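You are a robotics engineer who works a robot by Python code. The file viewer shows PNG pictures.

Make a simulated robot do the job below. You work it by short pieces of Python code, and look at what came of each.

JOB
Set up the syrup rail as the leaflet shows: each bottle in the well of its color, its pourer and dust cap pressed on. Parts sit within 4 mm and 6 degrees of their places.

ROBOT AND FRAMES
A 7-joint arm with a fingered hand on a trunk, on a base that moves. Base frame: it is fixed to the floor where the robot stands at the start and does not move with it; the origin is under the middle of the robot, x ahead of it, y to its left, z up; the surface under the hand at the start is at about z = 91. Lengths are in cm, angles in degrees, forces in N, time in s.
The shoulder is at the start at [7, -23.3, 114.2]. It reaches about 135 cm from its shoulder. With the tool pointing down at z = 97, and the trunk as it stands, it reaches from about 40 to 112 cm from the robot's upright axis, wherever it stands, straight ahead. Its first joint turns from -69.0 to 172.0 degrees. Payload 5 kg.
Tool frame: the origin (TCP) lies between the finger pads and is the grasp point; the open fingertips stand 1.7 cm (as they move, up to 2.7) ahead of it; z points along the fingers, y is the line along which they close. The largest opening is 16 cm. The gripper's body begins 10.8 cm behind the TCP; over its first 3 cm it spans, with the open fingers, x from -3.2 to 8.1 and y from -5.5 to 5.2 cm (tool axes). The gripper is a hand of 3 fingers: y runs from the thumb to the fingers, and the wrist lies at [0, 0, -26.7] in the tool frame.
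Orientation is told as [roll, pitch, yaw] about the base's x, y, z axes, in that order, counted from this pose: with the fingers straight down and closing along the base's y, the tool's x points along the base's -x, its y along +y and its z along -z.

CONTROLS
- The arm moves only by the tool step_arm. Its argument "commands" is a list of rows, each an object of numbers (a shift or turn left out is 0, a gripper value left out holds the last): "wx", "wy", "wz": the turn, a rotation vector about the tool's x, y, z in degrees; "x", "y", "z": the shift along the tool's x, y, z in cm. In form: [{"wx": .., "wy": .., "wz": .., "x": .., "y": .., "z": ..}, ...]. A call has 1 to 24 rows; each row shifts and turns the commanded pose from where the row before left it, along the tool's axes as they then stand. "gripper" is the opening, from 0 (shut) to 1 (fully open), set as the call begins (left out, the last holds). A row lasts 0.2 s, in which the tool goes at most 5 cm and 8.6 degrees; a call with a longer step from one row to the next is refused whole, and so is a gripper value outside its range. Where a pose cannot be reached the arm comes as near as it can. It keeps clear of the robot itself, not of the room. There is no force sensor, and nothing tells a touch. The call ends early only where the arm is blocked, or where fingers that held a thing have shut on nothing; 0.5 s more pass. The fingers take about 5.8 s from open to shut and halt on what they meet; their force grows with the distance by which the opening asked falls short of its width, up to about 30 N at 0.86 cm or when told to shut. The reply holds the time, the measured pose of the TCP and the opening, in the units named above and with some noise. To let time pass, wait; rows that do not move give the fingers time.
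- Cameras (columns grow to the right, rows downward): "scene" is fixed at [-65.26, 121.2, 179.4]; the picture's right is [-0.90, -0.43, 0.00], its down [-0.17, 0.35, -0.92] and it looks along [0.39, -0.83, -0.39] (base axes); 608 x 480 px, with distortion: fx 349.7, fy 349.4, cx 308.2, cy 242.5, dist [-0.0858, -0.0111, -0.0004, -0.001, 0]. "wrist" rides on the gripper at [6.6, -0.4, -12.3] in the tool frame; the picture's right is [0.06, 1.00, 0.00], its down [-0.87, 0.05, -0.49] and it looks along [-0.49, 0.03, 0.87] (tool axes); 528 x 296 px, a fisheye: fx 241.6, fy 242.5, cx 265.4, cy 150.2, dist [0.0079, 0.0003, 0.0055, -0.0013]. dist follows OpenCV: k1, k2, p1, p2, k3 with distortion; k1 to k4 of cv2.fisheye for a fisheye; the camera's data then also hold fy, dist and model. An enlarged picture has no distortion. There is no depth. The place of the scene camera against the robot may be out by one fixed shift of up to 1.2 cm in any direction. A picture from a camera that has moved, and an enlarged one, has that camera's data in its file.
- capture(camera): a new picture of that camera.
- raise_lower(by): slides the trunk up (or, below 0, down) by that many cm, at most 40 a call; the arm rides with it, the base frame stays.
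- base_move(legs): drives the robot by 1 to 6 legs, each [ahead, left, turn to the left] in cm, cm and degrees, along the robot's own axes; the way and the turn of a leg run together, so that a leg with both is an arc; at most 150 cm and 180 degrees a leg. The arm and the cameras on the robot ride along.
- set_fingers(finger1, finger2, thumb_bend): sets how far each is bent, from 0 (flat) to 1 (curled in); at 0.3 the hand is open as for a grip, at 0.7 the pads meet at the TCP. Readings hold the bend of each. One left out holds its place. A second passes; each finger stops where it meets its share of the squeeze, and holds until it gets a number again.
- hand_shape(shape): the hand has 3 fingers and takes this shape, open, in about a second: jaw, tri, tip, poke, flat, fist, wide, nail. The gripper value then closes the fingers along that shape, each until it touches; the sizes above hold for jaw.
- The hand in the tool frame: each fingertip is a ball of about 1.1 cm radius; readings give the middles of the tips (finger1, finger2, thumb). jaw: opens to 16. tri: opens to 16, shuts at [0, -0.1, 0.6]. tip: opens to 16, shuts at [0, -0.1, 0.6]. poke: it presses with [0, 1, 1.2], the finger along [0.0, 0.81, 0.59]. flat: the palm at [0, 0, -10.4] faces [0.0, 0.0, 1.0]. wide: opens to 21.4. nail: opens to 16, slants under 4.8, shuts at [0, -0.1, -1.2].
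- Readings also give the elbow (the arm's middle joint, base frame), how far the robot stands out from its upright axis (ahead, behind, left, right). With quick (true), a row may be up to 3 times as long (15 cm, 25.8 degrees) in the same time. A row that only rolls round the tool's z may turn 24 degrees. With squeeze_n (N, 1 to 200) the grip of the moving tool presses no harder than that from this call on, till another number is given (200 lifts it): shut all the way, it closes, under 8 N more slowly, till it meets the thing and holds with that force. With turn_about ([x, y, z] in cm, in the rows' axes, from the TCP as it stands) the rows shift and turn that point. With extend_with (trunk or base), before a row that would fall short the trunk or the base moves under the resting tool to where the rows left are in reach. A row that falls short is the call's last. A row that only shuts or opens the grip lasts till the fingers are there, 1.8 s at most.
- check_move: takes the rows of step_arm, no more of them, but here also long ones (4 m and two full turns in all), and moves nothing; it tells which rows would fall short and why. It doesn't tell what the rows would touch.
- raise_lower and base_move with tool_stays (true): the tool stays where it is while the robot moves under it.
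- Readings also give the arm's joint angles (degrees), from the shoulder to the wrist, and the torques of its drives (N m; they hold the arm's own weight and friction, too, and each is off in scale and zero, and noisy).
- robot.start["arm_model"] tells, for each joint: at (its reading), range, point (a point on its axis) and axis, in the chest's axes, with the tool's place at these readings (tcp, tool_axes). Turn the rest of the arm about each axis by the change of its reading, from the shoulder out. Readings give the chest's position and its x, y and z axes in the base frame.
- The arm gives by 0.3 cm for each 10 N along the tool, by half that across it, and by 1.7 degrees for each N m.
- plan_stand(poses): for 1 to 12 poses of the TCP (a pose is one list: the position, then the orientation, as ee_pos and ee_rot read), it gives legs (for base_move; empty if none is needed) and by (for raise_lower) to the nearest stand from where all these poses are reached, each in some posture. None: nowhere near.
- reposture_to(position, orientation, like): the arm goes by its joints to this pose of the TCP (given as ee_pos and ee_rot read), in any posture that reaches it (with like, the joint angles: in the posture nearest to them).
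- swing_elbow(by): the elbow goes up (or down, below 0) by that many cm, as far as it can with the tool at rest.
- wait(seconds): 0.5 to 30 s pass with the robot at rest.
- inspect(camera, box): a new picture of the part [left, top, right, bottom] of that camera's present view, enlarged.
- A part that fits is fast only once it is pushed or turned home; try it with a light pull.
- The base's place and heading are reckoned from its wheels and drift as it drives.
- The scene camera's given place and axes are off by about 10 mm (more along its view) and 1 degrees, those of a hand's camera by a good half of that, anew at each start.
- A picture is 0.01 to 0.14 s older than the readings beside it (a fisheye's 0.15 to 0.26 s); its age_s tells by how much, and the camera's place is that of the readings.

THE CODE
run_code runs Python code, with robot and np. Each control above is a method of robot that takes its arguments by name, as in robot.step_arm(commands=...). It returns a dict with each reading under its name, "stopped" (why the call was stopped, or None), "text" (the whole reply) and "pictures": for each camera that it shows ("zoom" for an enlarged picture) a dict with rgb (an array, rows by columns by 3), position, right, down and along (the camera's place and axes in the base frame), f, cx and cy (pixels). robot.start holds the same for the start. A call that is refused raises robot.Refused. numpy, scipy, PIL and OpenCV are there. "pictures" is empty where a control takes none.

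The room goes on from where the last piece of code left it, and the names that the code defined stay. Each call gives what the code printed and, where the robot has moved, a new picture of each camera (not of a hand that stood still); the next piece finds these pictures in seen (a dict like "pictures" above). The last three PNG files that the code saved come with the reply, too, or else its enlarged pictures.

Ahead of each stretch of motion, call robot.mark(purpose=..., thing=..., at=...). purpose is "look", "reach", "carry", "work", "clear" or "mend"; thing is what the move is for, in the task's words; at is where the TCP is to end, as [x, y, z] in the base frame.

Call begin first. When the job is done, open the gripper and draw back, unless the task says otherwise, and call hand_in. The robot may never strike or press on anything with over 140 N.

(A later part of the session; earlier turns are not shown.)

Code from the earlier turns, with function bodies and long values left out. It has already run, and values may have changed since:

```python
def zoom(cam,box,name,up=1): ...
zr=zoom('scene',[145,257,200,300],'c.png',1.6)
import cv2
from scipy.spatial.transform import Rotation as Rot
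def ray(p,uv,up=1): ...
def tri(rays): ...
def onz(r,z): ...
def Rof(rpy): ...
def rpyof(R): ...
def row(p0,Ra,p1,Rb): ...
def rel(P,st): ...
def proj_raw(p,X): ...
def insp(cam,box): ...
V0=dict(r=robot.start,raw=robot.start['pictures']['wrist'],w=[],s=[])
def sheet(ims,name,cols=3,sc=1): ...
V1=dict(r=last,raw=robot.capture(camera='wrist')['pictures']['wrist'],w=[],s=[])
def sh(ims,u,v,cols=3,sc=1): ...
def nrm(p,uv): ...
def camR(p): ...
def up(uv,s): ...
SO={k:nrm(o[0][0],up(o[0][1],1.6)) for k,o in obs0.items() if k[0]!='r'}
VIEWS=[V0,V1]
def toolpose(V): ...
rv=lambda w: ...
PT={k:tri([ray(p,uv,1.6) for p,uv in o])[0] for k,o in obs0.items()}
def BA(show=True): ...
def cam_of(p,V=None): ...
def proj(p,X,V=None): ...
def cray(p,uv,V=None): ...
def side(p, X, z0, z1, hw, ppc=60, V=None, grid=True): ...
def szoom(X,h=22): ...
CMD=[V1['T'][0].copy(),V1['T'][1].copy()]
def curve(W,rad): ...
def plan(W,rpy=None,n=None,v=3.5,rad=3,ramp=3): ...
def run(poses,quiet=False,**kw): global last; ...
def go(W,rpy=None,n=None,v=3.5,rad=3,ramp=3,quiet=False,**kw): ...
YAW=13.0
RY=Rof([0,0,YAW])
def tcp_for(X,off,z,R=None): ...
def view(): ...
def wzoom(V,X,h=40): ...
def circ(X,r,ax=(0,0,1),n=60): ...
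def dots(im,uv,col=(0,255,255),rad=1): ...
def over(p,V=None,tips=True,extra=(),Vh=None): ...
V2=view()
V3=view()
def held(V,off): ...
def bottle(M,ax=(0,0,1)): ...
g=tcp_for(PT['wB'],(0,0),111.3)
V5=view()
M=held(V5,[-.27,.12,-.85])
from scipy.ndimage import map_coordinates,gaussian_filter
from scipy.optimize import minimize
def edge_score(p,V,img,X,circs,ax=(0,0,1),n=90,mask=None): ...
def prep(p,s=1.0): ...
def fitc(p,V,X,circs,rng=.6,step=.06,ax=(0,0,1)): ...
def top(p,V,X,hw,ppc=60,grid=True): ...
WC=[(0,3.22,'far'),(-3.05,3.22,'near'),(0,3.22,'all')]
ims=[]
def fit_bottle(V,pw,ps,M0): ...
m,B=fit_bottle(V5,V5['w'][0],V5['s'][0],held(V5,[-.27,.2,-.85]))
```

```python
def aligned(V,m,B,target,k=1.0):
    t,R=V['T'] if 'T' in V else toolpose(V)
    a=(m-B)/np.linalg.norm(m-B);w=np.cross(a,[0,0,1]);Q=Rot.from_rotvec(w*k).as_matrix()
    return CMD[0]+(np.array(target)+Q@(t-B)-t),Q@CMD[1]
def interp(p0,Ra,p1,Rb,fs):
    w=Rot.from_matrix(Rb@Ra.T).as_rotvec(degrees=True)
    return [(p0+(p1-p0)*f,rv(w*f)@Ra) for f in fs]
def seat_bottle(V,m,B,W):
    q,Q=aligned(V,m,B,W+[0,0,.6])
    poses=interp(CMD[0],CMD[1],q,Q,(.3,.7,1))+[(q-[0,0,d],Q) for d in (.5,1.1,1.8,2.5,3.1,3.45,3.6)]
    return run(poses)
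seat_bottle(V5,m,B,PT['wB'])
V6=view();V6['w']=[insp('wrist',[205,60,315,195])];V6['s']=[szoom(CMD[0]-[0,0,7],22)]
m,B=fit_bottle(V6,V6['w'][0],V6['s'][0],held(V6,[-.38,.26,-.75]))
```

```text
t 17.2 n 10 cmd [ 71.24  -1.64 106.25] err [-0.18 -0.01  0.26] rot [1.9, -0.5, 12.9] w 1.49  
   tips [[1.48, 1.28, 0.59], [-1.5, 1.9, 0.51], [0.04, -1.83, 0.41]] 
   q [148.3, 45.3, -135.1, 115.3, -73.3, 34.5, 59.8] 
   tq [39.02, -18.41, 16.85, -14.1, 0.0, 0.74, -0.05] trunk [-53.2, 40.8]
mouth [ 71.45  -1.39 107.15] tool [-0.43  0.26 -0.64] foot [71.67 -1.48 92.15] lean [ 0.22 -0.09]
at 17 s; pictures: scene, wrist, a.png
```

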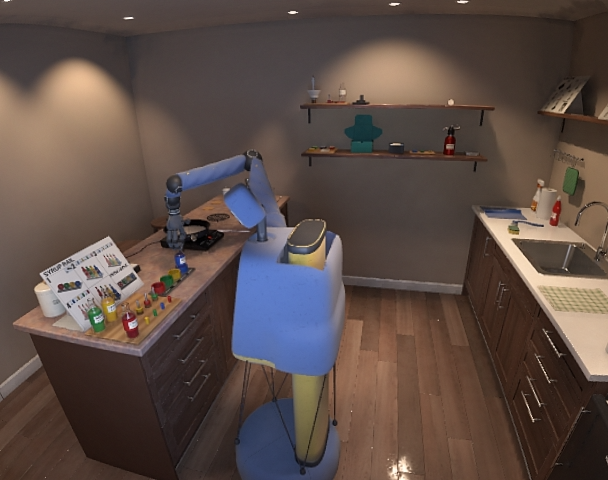

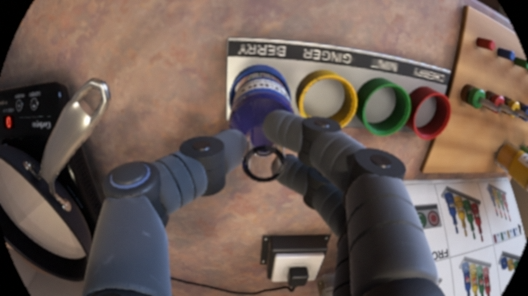

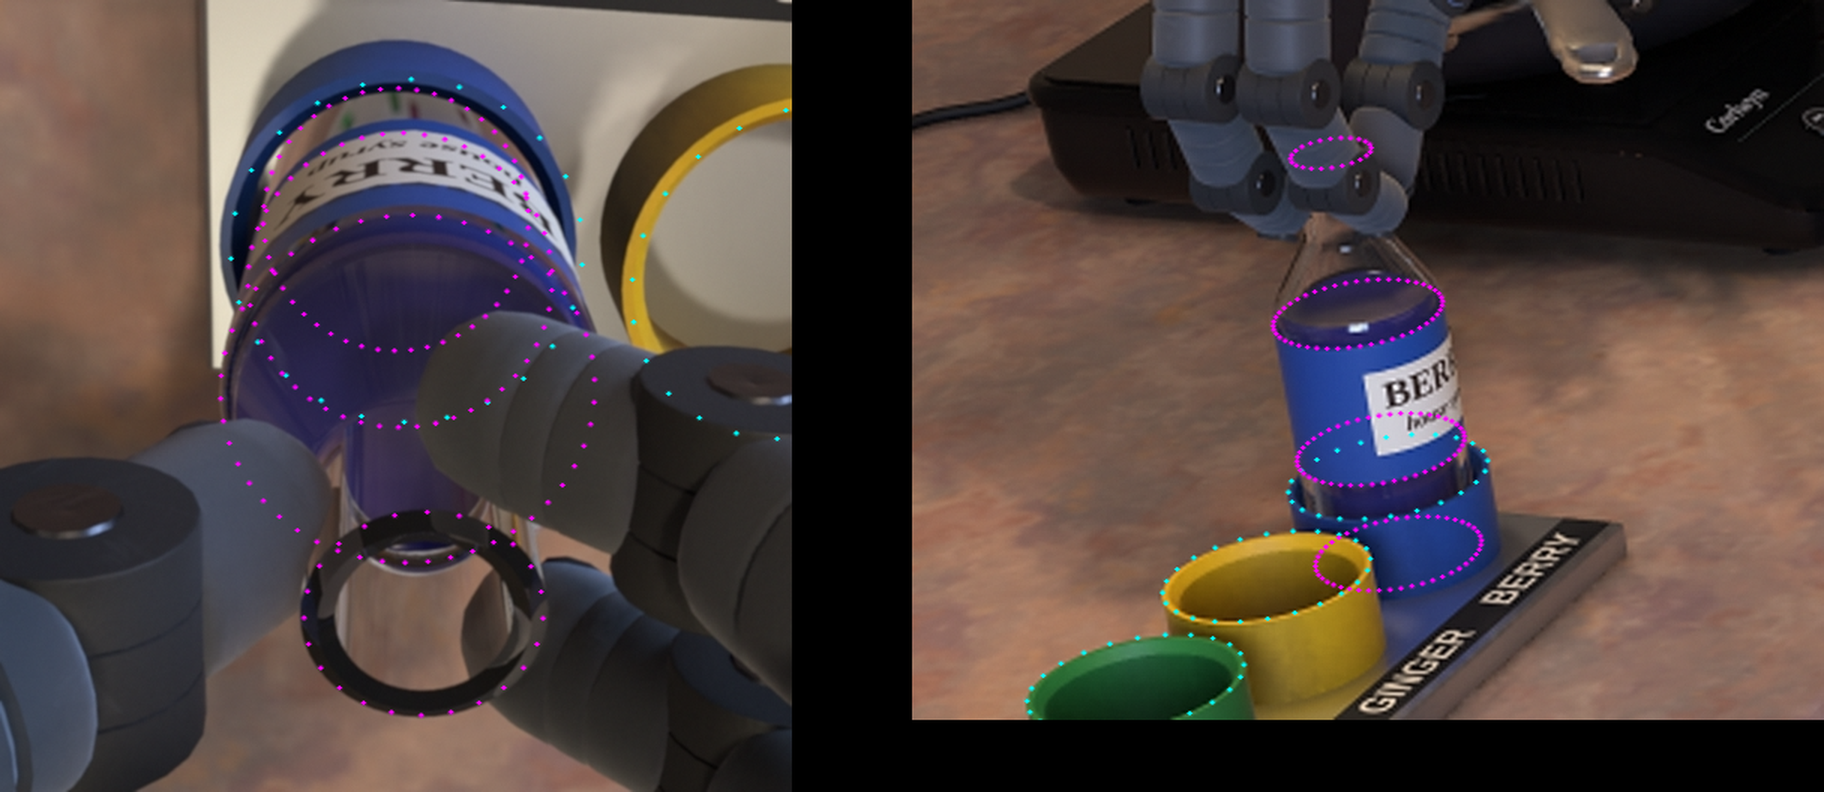

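```python
def rawray(V,uv):
    p=V['raw'];K=np.array([[p['f'],0,p['cx']],[0,p['fy'],p['cy']],[0,0,1]])
    n=cv2.fisheye.undistortPoints(np.array([[uv]],float),K,np.array(p['dist']))[0,0];c,R=cam_of(p,V);d=R@np.r_[n,1];return c,d/np.linalg.norm(d)
for nm,a,b in (('f1 PIP',(411,167),(320,325)),('f1 DIP',(360,127),(404,466)),('th dist',(174,143),(688,204)),('th mid',(103,178),(728,8))):
    X,e=tri([rawray(V2,a),cray(V2['s'][0],up(b,1.6))]);t,R=V2['T'];print('open5.2',nm,R.T@(X-t),e[0])
for nm,a,b in (('f1 PIP',(381,160),(1257-912,163)),('f1 DIP',(323,123),(1334-912,243)),('th dist',(201,145),(1443-912,106))):
    X,e=tri([rawray(V3,a),cray(V3['s'][0],up(b,1.5))]);t,R=toolpose(V3);print('shut',nm,R.T@(X-t),e[0])
def chk(lst):
    p,Ra=CMD;rows=[]
    for P,yaw in lst: Rb=Rof([0,0,yaw]);rows.append(row(p,Ra,P,Rb));p,Ra=P,Rb
    return robot.check_move(commands=rows)['text'].split('\n')[0][:250]
for yaw in (-37,-27,53,63):
    print(yaw,chk([([71.2,-1.6,113],13),([66,47.9,113],yaw),([66,47.9,106],yaw),([66,47.9,117],yaw),([69.7,5.8,117],yaw),([69.7,5.8,106],yaw),([57,44.8,95],yaw),([71.4,-1.4,119],yaw),([49.2,43,94],yaw)]))
```

```text
open5.2 f1 PIP [ 2.71  6.21 -5.32] 0.010629898455698712
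open5.2 f1 DIP [ 2.68  5.23 -1.36] 0.018867116728534656
open5.2 th dist [ 1.44 -4.6  -2.  ] 0.02402682924332305
open5.2 th mid [ 1.7  -6.68 -5.84] 0.09924835897832937
shut f1 PIP [ 2.75  4.85 -4.95] 0.012314938989977342
shut f1 DIP [ 2.7   3.14 -1.18] 0.027007976480716803
shut th dist [ 1.32 -3.15 -1.85] 0.005672270294132979
-37 every row is in reach
-27 every row is in reach
53 every row is in reach
63 every row is in reach
at 17 s; pictures: scene, wrist
```

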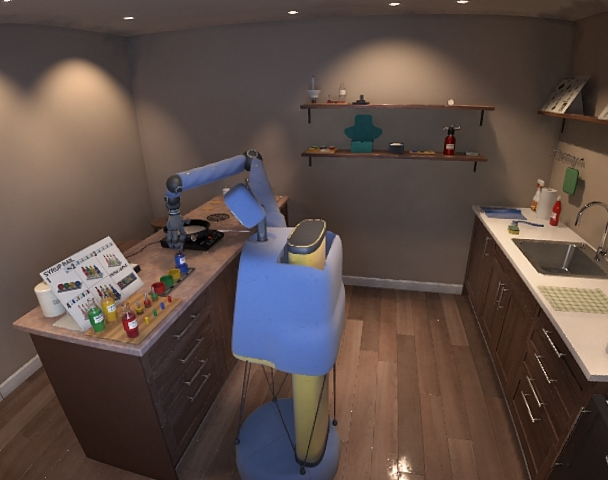

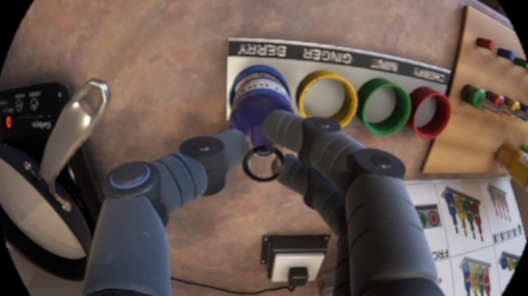

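```python
robot.mark(purpose='clear',thing='blue bottle',at=(CMD[0]+[0,0,5]).tolist())
run([(CMD[0],CMD[1])],gripper=0.27)
PT['mB']=np.r_[PT['wB'][:2],107.15]
g=tcp_for(PT['bY'],(0,.25),106.15)
robot.mark(purpose='reach',thing='yellow bottle',at=g.tolist())
r=go([[*CMD[0][:2],112.5],[*g[:2],112.5],g+[0,0,3.6]],[0,0,YAW],v=4.5,rad=[(3.3,8),(8,2.5)])
V7=view();V7['w']=[wzoom(V7,[PT['bY']],55),wzoom(V7,[PT['pG'],PT['pB']],15)];V7['s']=[szoom(PT['bY'],18),szoom(PT['mB']-[0,0,7],20)]
MC=[(0,1.27,'all'),(0,.95,'all')]
X=fitc(V7['w'][0],V7,PT['bY'],MC,.4,.05);print(X-PT['bY'],toolpose(V7)[0]-CMD[0])
sheet([over(p,V7) for p in V7['w']]+[over(p,None,Vh=V7) for p in V7['s']],'a.png',2,1.3)
```

```text
t 18.4 n 1 cmd [ 71.24  -1.64 106.25] err [-0.08 -0.01  0.27] rot [1.9, -0.5, 12.9] w 4.53  
   tips [[1.53, 3.32, 0.62], [-1.51, 3.18, 0.6], [-0.05, -3.32, 0.39]] 
   q [148.3, 45.4, -135.1, 115.3, -73.3, 34.5, 59.7] 
   tq [37.24, -20.09, 13.95, -11.9, 0.18, 0.72, 0.06] trunk [-53.2, 40.8]
t 21.9 n 15 cmd [ 66.13  47.61 109.75] err [-0.1   0.06  0.1 ] rot [0.3, -0.1, 12.8] w 4.44  
   tips [[1.5, 3.25, 0.62], [-1.53, 3.15, 0.61], [-0.05, -3.32, 0.39]] 
   q [134.3, 2.2, -114.6, 89.7, -67.7, 44.1, 86.8] 
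   tq [48.35, 11.68, 14.32, -14.95, 0.05, 0.5, 0.02] trunk [-53.2, 40.8]
[ 0.09 -0.23  0.  ] [ 0.01 -0.01 -0.  ]
at 22 s; pictures: scene, wrist, a.png
```

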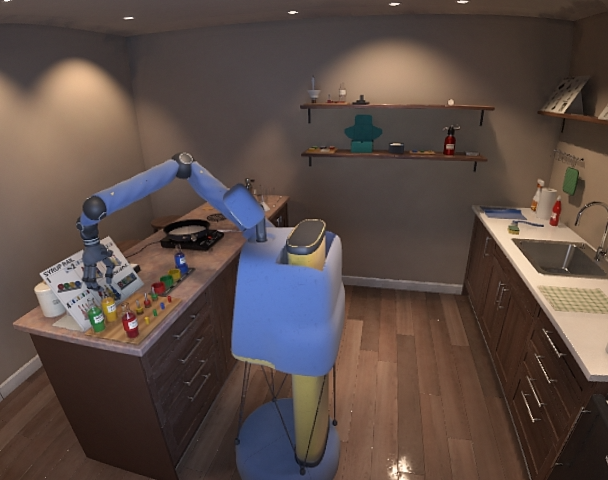

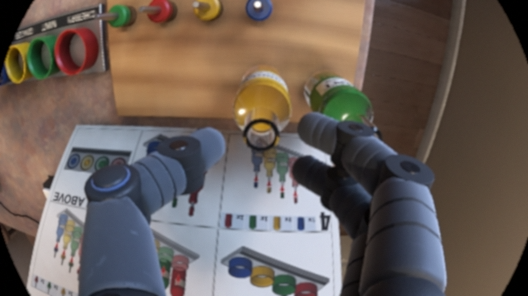

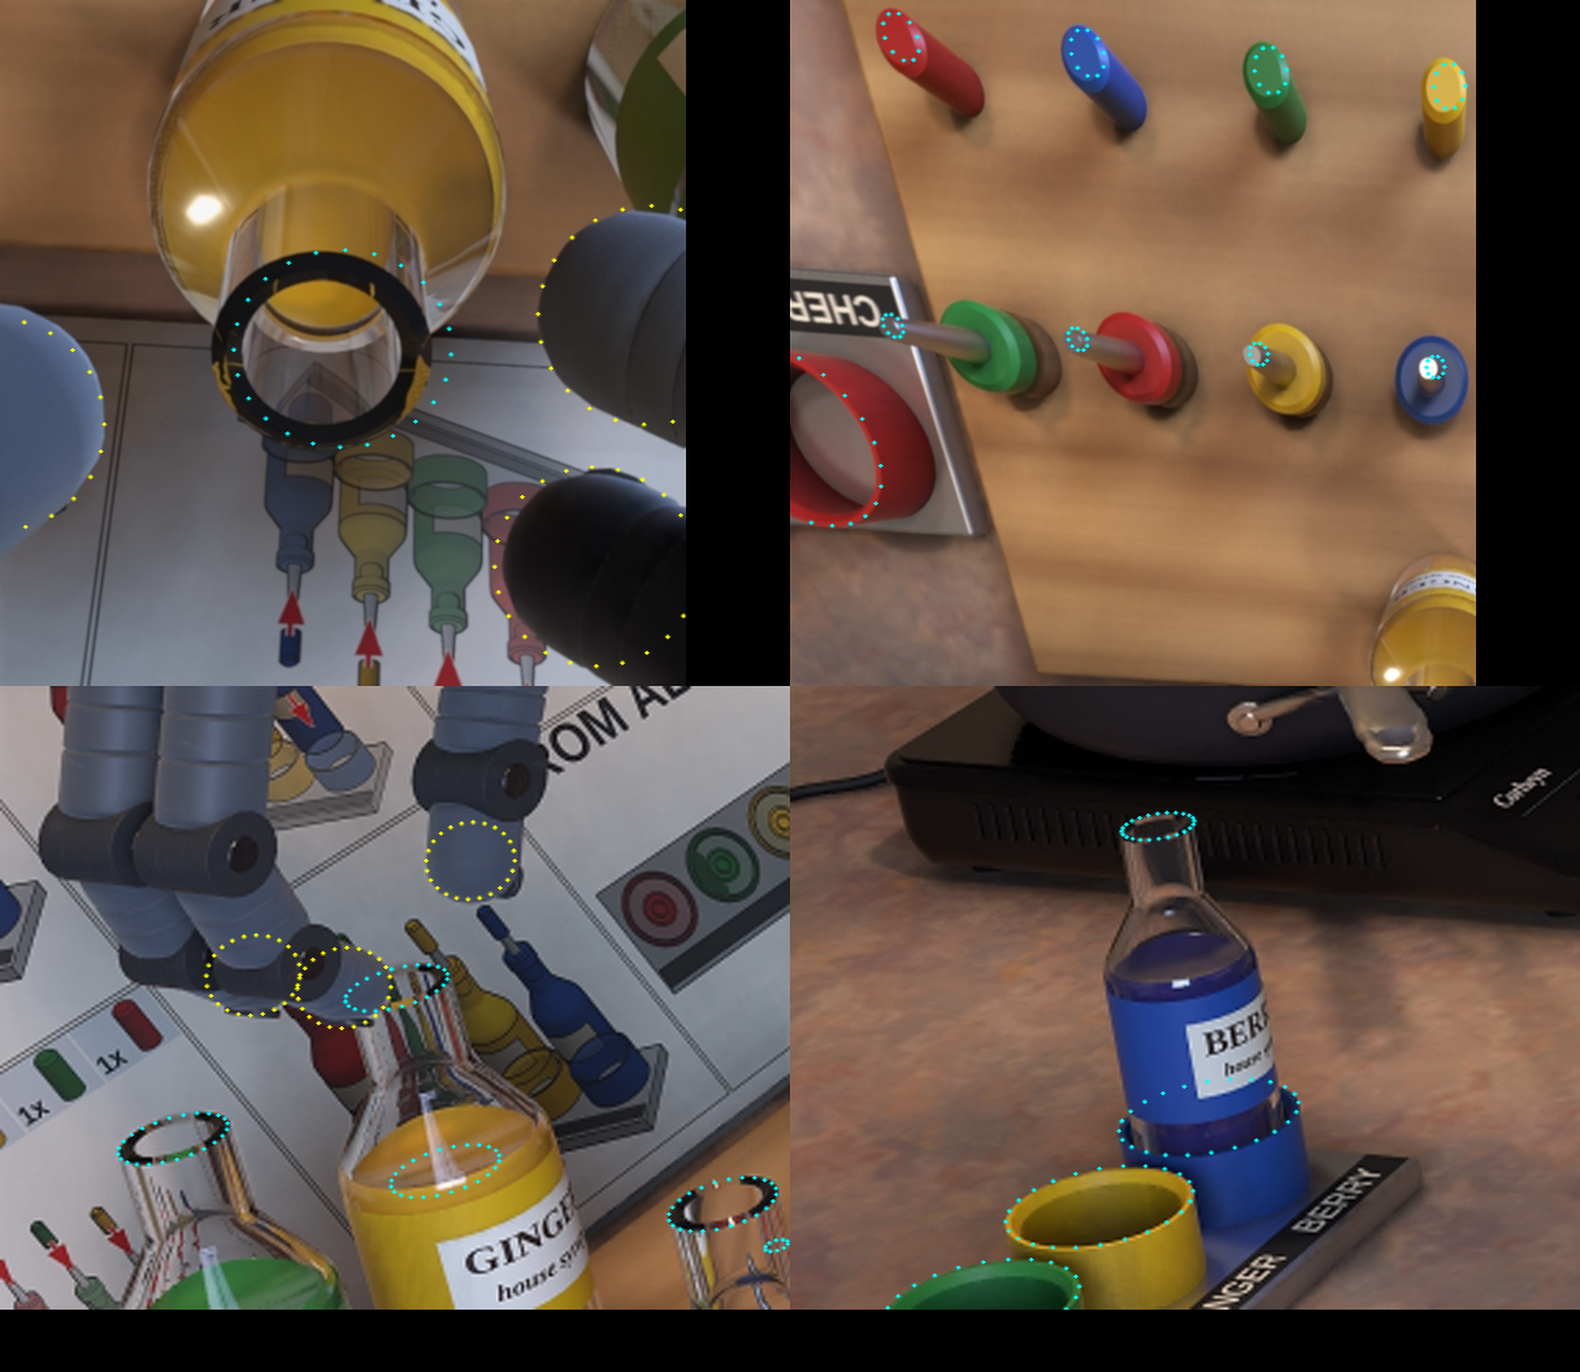

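```python
HIDE={'bB'}
_over=over
def over(p,V=None,tips=True,extra=(),Vh=None):
    global PT
    full=PT;PT={k:v for k,v in full.items() if k not in HIDE}
    try: return _over(p,V,tips,extra,Vh)
    finally: PT=full
def grab(V,X,off,z,sq,n=4):
    t,R=V['T'] if 'T' in V else toolpose(V)
    g=CMD[0]+tcp_for(X,off,z,R)-t;g[2]=z
    go([[*g[:2],CMD[0][2]-1.2],g],n=n,ramp=2,rad=1,quiet=True)
    return run([(CMD[0],CMD[1])],gripper=0,squeeze_n=sq)
grab(V7,X,(0.05,.15),106.15,25)
V8=view();V8['w']=[insp('wrist',[205,60,315,195])];V8['s']=[szoom(CMD[0]-[0,0,6],25)]
m,B=fit_bottle(V8,V8['w'][0],V8['s'][0],held(V8,[0,.15,-1.0]))
```

```text
t 23.0 n 4 cmd [ 66.24  47.5  106.15] err [ 0.01 -0.01  0.09] rot [0.3, -0.1, 12.8] w 4.44  
t 25.3 n 1 cmd [ 66.24  47.5  106.15] err [ 0.02 -0.01  0.05] rot [0.3, -0.1, 12.8] w 1.61  
   tips [[1.52, 1.32, 0.55], [-1.5, 1.75, 0.61], [0.01, -2.02, 0.35]] 
   q [132.2, 2.5, -115.0, 91.7, -65.7, 41.1, 88.9] 
   tq [50.55, 10.74, 13.68, -14.72, 0.04, 0.41, 0.1] trunk [-53.2, 40.8]
mouth [ 66.31  47.7  107.25] tool [-0.16  0.15 -1.08] foot [66.41 47.59 92.25] lean [ 0.11 -0.11]
at 25 s; pictures: scene, wrist, a.png
```

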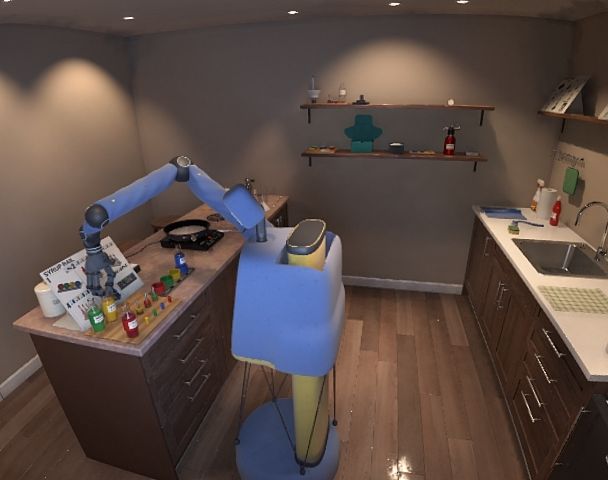

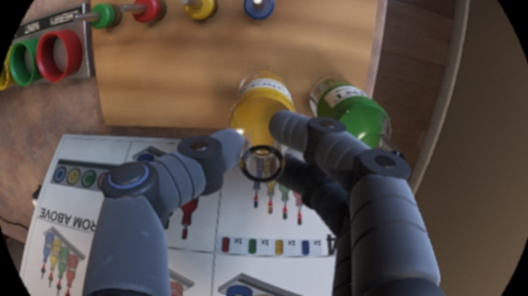

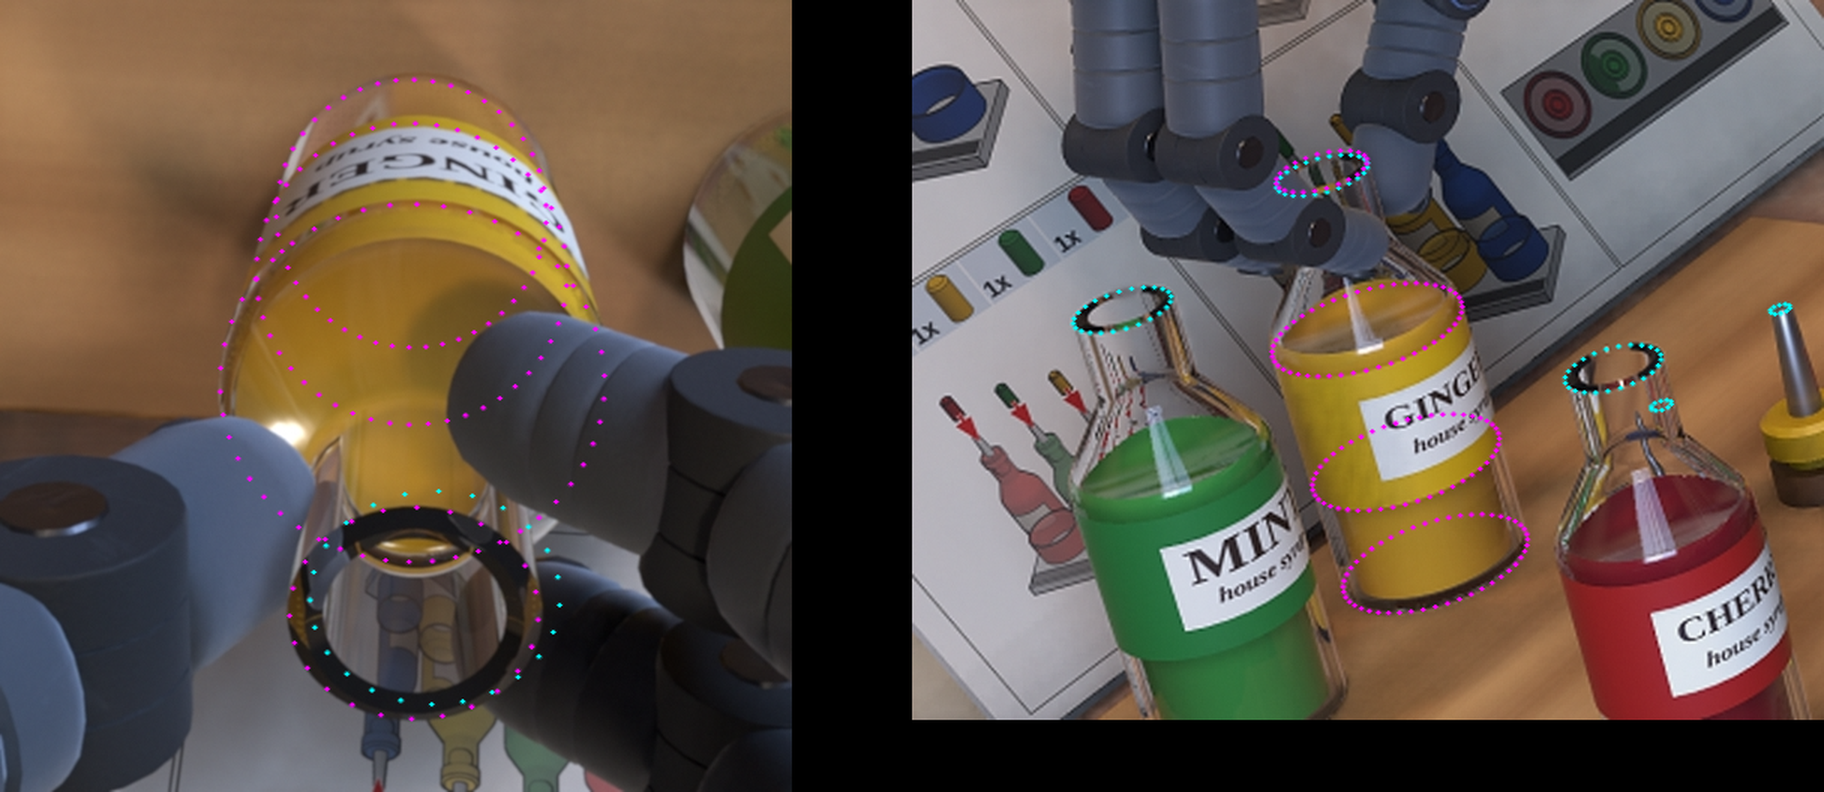

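```python
HIDE.add('bY')
g=tcp_for(PT['wY'],(-.15,0),111.0)
robot.mark(purpose='carry',thing='yellow bottle',at=[*g[:2],106.1])
r=go([[*CMD[0][:2],113],[*g[:2],113],g],v=3.8,rad=[(4,6),(8,2)],ramp=4)
def look_well(k,off):
    V=view();V['w']=[insp('wrist',[205,60,315,195])];V['s']=[szoom(CMD[0]-[0,0,9],22)]
    W=fitc(V['w'][0],V,PT[k],WC,.42,.07);print('well seen off by',W-PT[k])
    t,R=toolpose(V);V['T']=(t-(W-PT[k]),R)
    m,B=fit_bottle(V,V['w'][0],V['s'][0],held(V,off));print('to go',PT[k]-B)
    return V,m,B
V9,m,B=look_well('wY',[-.2,.15,-1.0])
```

```text
t 29.8 n 17 cmd [ 69.6    5.81 111.  ] err [-0.22  0.12  0.11] rot [-0.1, -0.1, 12.7] w 1.47  
   tips [[1.5, 1.31, 0.68], [-1.5, 1.75, 0.61], [-0.02, -1.89, 0.43]] 
   q [148.3, 37.5, -130.0, 113.8, -73.8, 39.5, 65.9] 
   tq [40.28, -14.83, 16.35, -14.96, -0.27, 0.75, -0.07] trunk [-53.2, 40.8]
well seen off by [-0.07 -0.03  0.  ]
mouth [ 69.62   6.15 112.15] tool [-0.17  0.19 -1.11] foot [69.52  5.66 97.15] lean [-0.1 -0.5]
to go [ 0.23  0.19 -1.95]
at 30 s; pictures: scene, wrist, a.png
```

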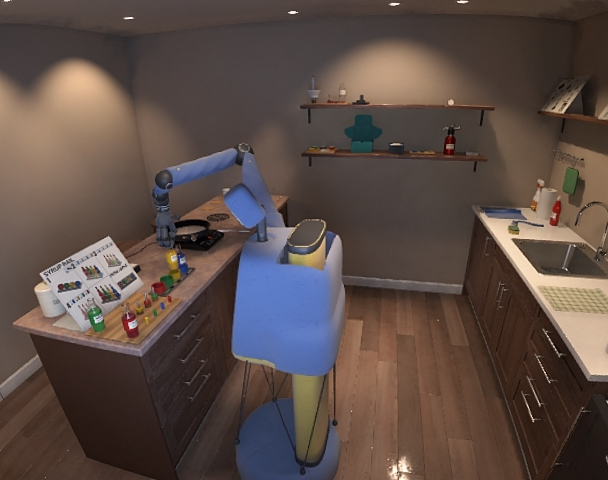

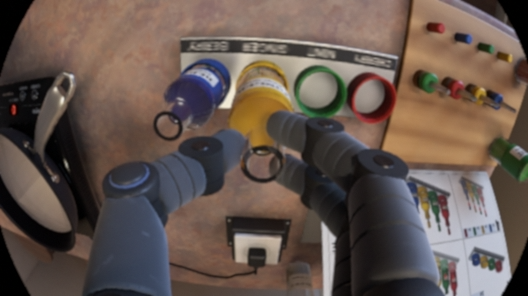

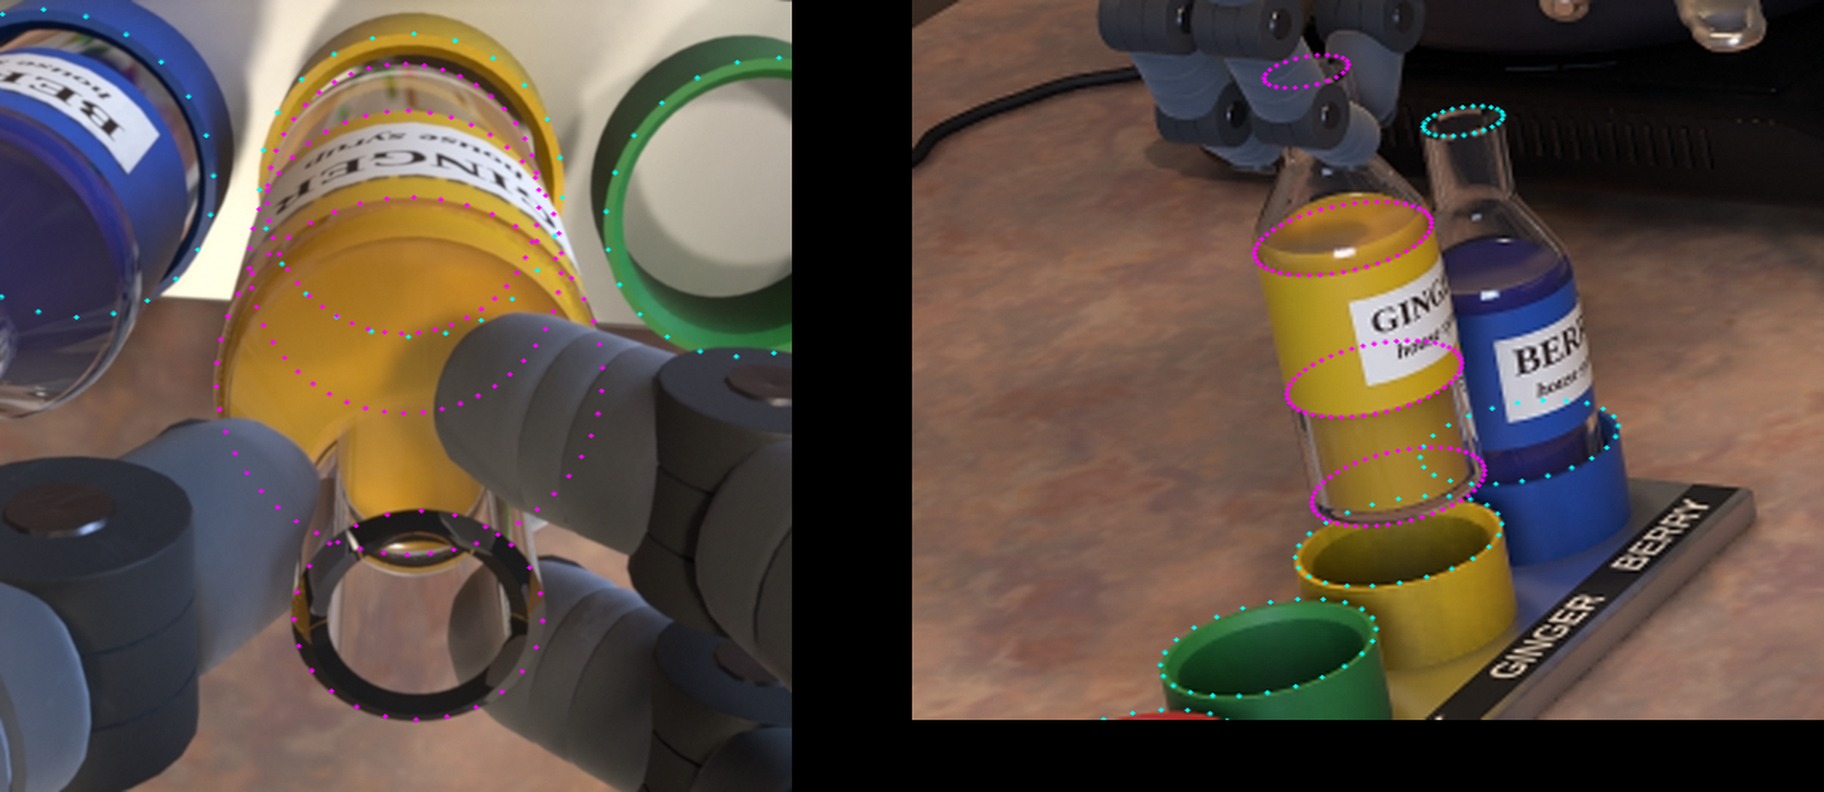

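```python
def seat_bottle(V,m,B,W):
    q,Q=aligned(V,m,B,W+[0,0,.6])
    poses=interp(CMD[0],CMD[1],q,Q,(.3,.7,1))+[(q-[0,0,d],Q) for d in (.5,1.1,1.8,2.5,3.15,3.55,3.75)]
    return run(poses)
pw=wzoom(V9,[PT['mB']],35);X=fitc(pw,V9,PT['mB'],MC,.4,.05);print('blue mouth',X)
seat_bottle(V9,m,B,PT['wY'])
def check_seat(k):
    V=view();V['w']=[insp('wrist',[205,60,315,195])];V['s']=[szoom(CMD[0]-[0,0,7],22)]
    M=np.r_[PT[k][:2],107.15]
    sheet([over(V['w'][0],V,False,bottle(M)[:3]),over(V['s'][0],None,False,bottle(M)[:3])],'a.png',sc=1.5);return V
V10=check_seat('wY')
```

```text
blue mouth [ 71.45  -1.23 107.15]
t 32.3 n 10 cmd [ 69.74   5.54 105.9 ] err [-0.11 -0.02  0.35] rot [1.6, -0.9, 12.8] w 1.51  
   tips [[1.5, 1.31, 0.68], [-1.5, 1.75, 0.61], [-0.02, -1.89, 0.43]] 
   q [145.2, 40.2, -130.4, 116.7, -70.2, 34.8, 68.4] 
   tq [38.76, -16.97, 15.85, -14.24, 0.24, 0.38, 0.04] trunk [-53.2, 40.8]
at 32 s; pictures: scene, wrist, a.png
```

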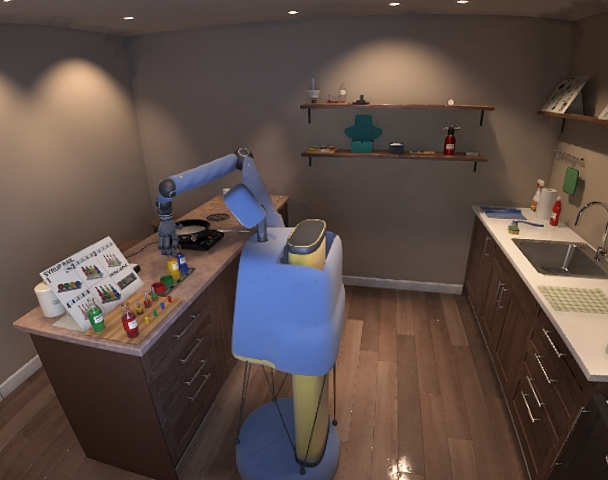

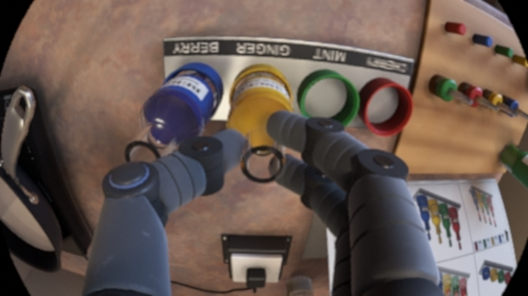

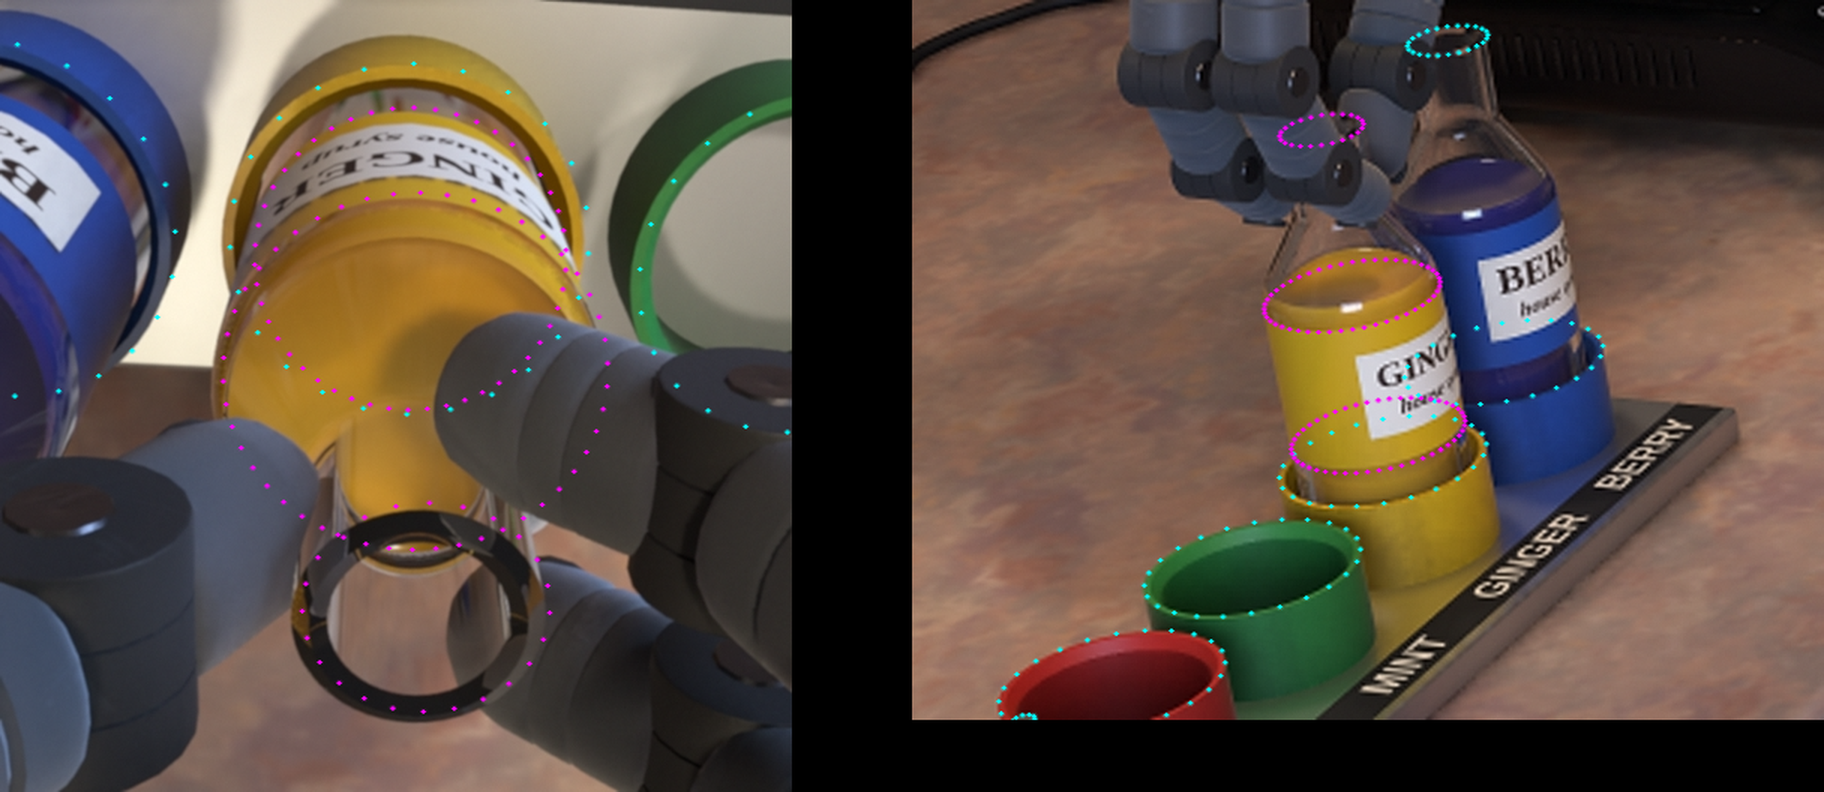

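```python
NAME=dict(B='blue',Y='yellow',G='green',R='red')
def next_bottle(done,c):
    robot.mark(purpose='clear',thing=NAME[done]+' bottle',at=(CMD[0]+[0,0,5]).tolist())
    run([(CMD[0],CMD[1])],gripper=0.25,quiet=True)
    PT['m'+done]=np.r_[PT['w'+done][:2],107.15]
    g=tcp_for(PT['b'+c],(0.05,.15),106.15)
    robot.mark(purpose='reach',thing=NAME[c]+' bottle',at=g.tolist())
    go([[*CMD[0][:2],112.5],[*g[:2],112.5],g+[0,0,3.6]],[0,0,YAW],v=4.5,rad=[(3.3,8),(8,2.5)])
    V=view();V['w']=[wzoom(V,[PT['b'+c]],55)];V['s']=[szoom(PT['m'+done]-[0,0,7],20)]
    X=fitc(V['w'][0],V,PT['b'+c],MC,.4,.05);print(X-PT['b'+c],toolpose(V)[0]-CMD[0])
    sheet([over(p,V,extra=[circ(X,1.27)]) for p in V['w']]+[over(p,None,Vh=V) for p in V['s']],'a.png',2,1.3)
    return V,X
V11,X=next_bottle('Y','G')
```

```text
t 33.4 n 1 cmd [ 69.74   5.54 105.9 ] err [0.   0.15 0.27] rot [1.6, -0.9, 12.8] w 4.17  
t 37.8 n 16 cmd [ 64.38  55.51 109.75] err [-0.15  0.05  0.29] rot [0.2, -0.2, 13.1] w 4.11  
   tips [[1.52, 3.12, 0.62], [-1.45, 3.0, 0.58], [0.0, -3.28, 0.52]] 
   q [134.2, -5.7, -114.5, 82.1, -67.0, 47.2, 87.6] 
   tq [48.05, 17.05, 12.52, -15.27, -0.06, 0.65, 0.02] trunk [-53.2, 40.8]
[ 0.27 -0.14  0.  ] [-0.09 -0.01  0.24]
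at 38 s; pictures: scene, wrist, a.png
```

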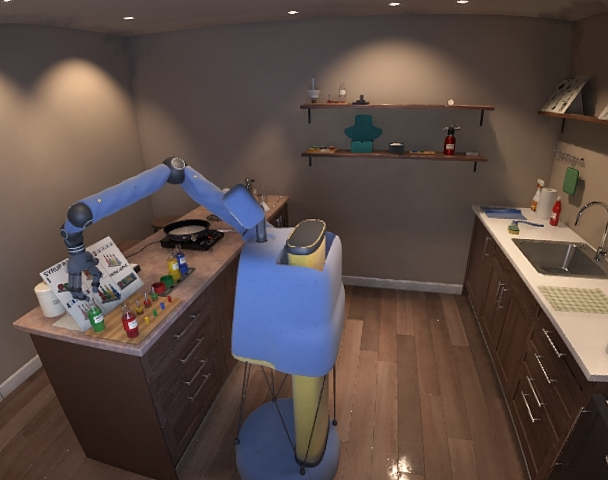

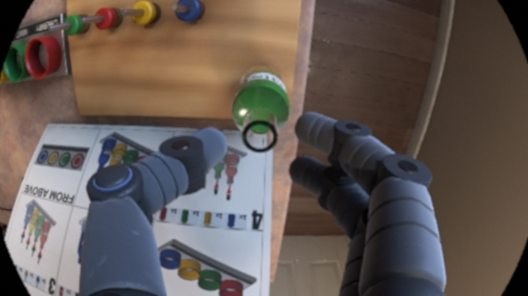

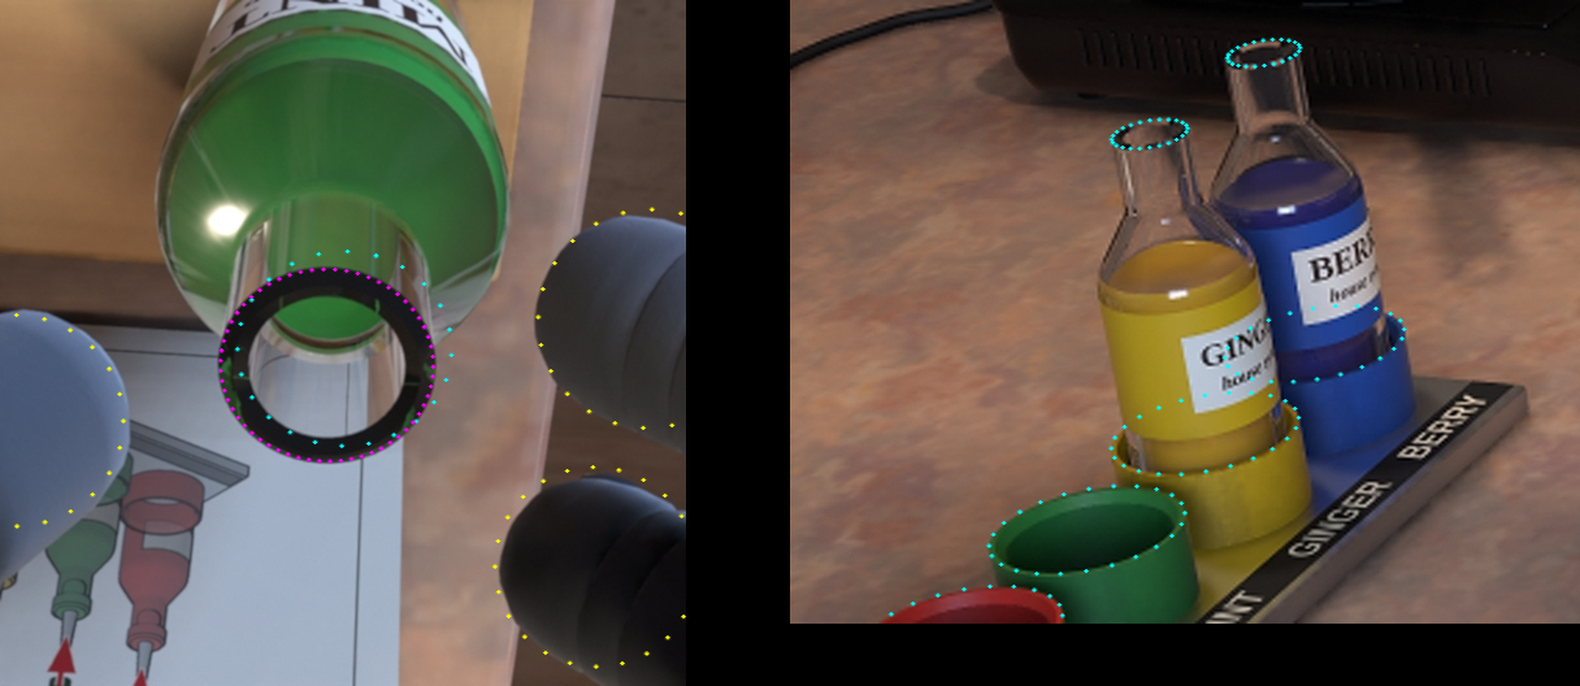

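```python
r=grab(V11,X-[.06,0,0],(0.05,.15),106.15,25)
assert 1.2<r['grip_width']<2.1 and abs(r['fingertips'][0][1]-r['fingertips'][1][1])<1.0
HIDE.add('bG')
g=tcp_for(PT['wG'],(-.05,0),111.0)
robot.mark(purpose='carry',thing='green bottle',at=[*g[:2],106.0])
r=go([[*CMD[0][:2],113],[*g[:2],113],g],v=3.8,rad=[(4,6),(8,2)],ramp=4)
V12,m,B=look_well('wG',[-.15,.15,-1.0])
```

```text
t 38.8 n 4 cmd [ 64.68  55.37 106.15] err [-0.18 -0.04 -0.07] rot [-0.3, -0.1, 13.2] w 4.11  
t 40.9 n 1 cmd [ 64.68  55.37 106.15] err [-0.15 -0.05 -0.1 ] rot [-0.2, -0.1, 13.1] w 1.77  
   tips [[1.48, 1.65, 0.61], [-1.53, 1.81, 0.57], [-0.02, -2.02, 0.39]] 
   q [131.6, -5.5, -114.5, 83.6, -66.3, 43.9, 89.0] 
   tq [49.27, 15.68, 12.99, -14.05, -0.06, 0.58, 0.12] trunk [-53.2, 40.8]
t 45.5 n 17 cmd [ 68.05  13.06 111.  ] err [-0.15 -0.02  0.28] rot [-0.2, -0.1, 13.1] w 1.59  
   tips [[1.47, 1.46, 0.55], [-1.58, 1.69, 0.61], [0.03, -1.96, 0.4]] 
   q [145.8, 32.4, -125.6, 113.5, -71.3, 40.5, 72.8] 
   tq [42.37, -9.89, 15.11, -14.88, -0.23, 0.6, 0.08] trunk [-53.2, 40.8]
well seen off by [-0.06 -0.08  0.  ]
mouth [ 67.9   13.27 112.37] tool [ 0.01  0.2  -1.14] foot [68.02 12.81 97.37] lean [ 0.12 -0.46]
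to go [ 0.08  0.26 -2.17]
at 45 s; pictures: scene, wrist, a.png
```

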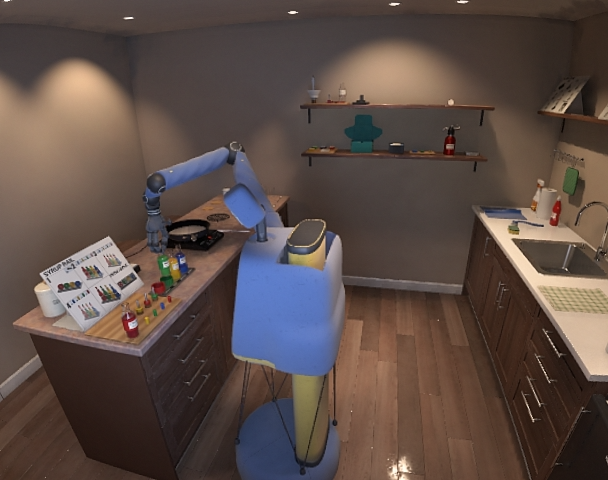

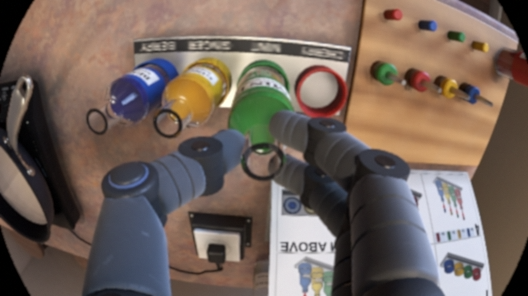

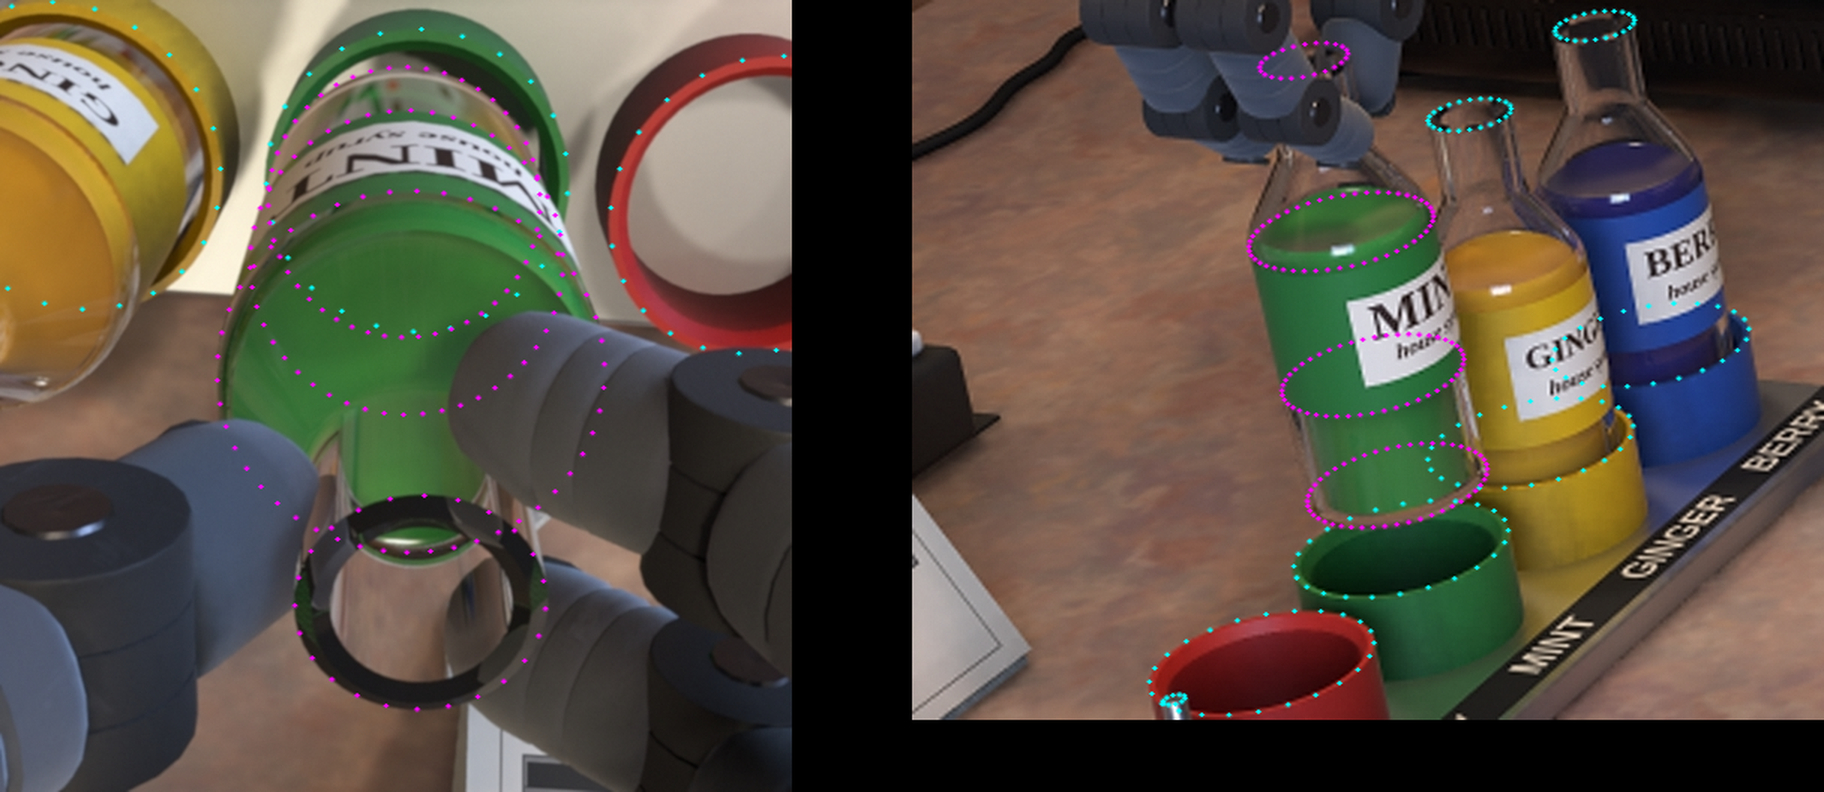

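```python
pw=wzoom(V12,[PT['mB'],PT['mY']],22)
for k in ('mB','mY'): print(k,fitc(pw,V12,PT[k],MC,.4,.05))
seat_bottle(V12,m,B,PT['wG'])
V13=check_seat('wG')
```

```text
mB [ 71.48  -1.27 107.15]
mY [ 69.84   5.81 107.15]
t 47.7 n 10 cmd [ 68.25  12.9  105.68] err [-0.19 -0.04  0.43] rot [1.8, 0.0, 13.3] w 1.64  
   tips [[1.47, 1.46, 0.55], [-1.58, 1.69, 0.61], [0.03, -1.96, 0.4]] 
   q [142.0, 34.8, -125.7, 116.2, -67.7, 35.9, 75.3] 
   tq [36.73, -11.3, 12.97, -11.4, 0.19, 1.08, 0.01] trunk [-53.2, 40.8]
at 48 s; pictures: scene, wrist, a.png
```

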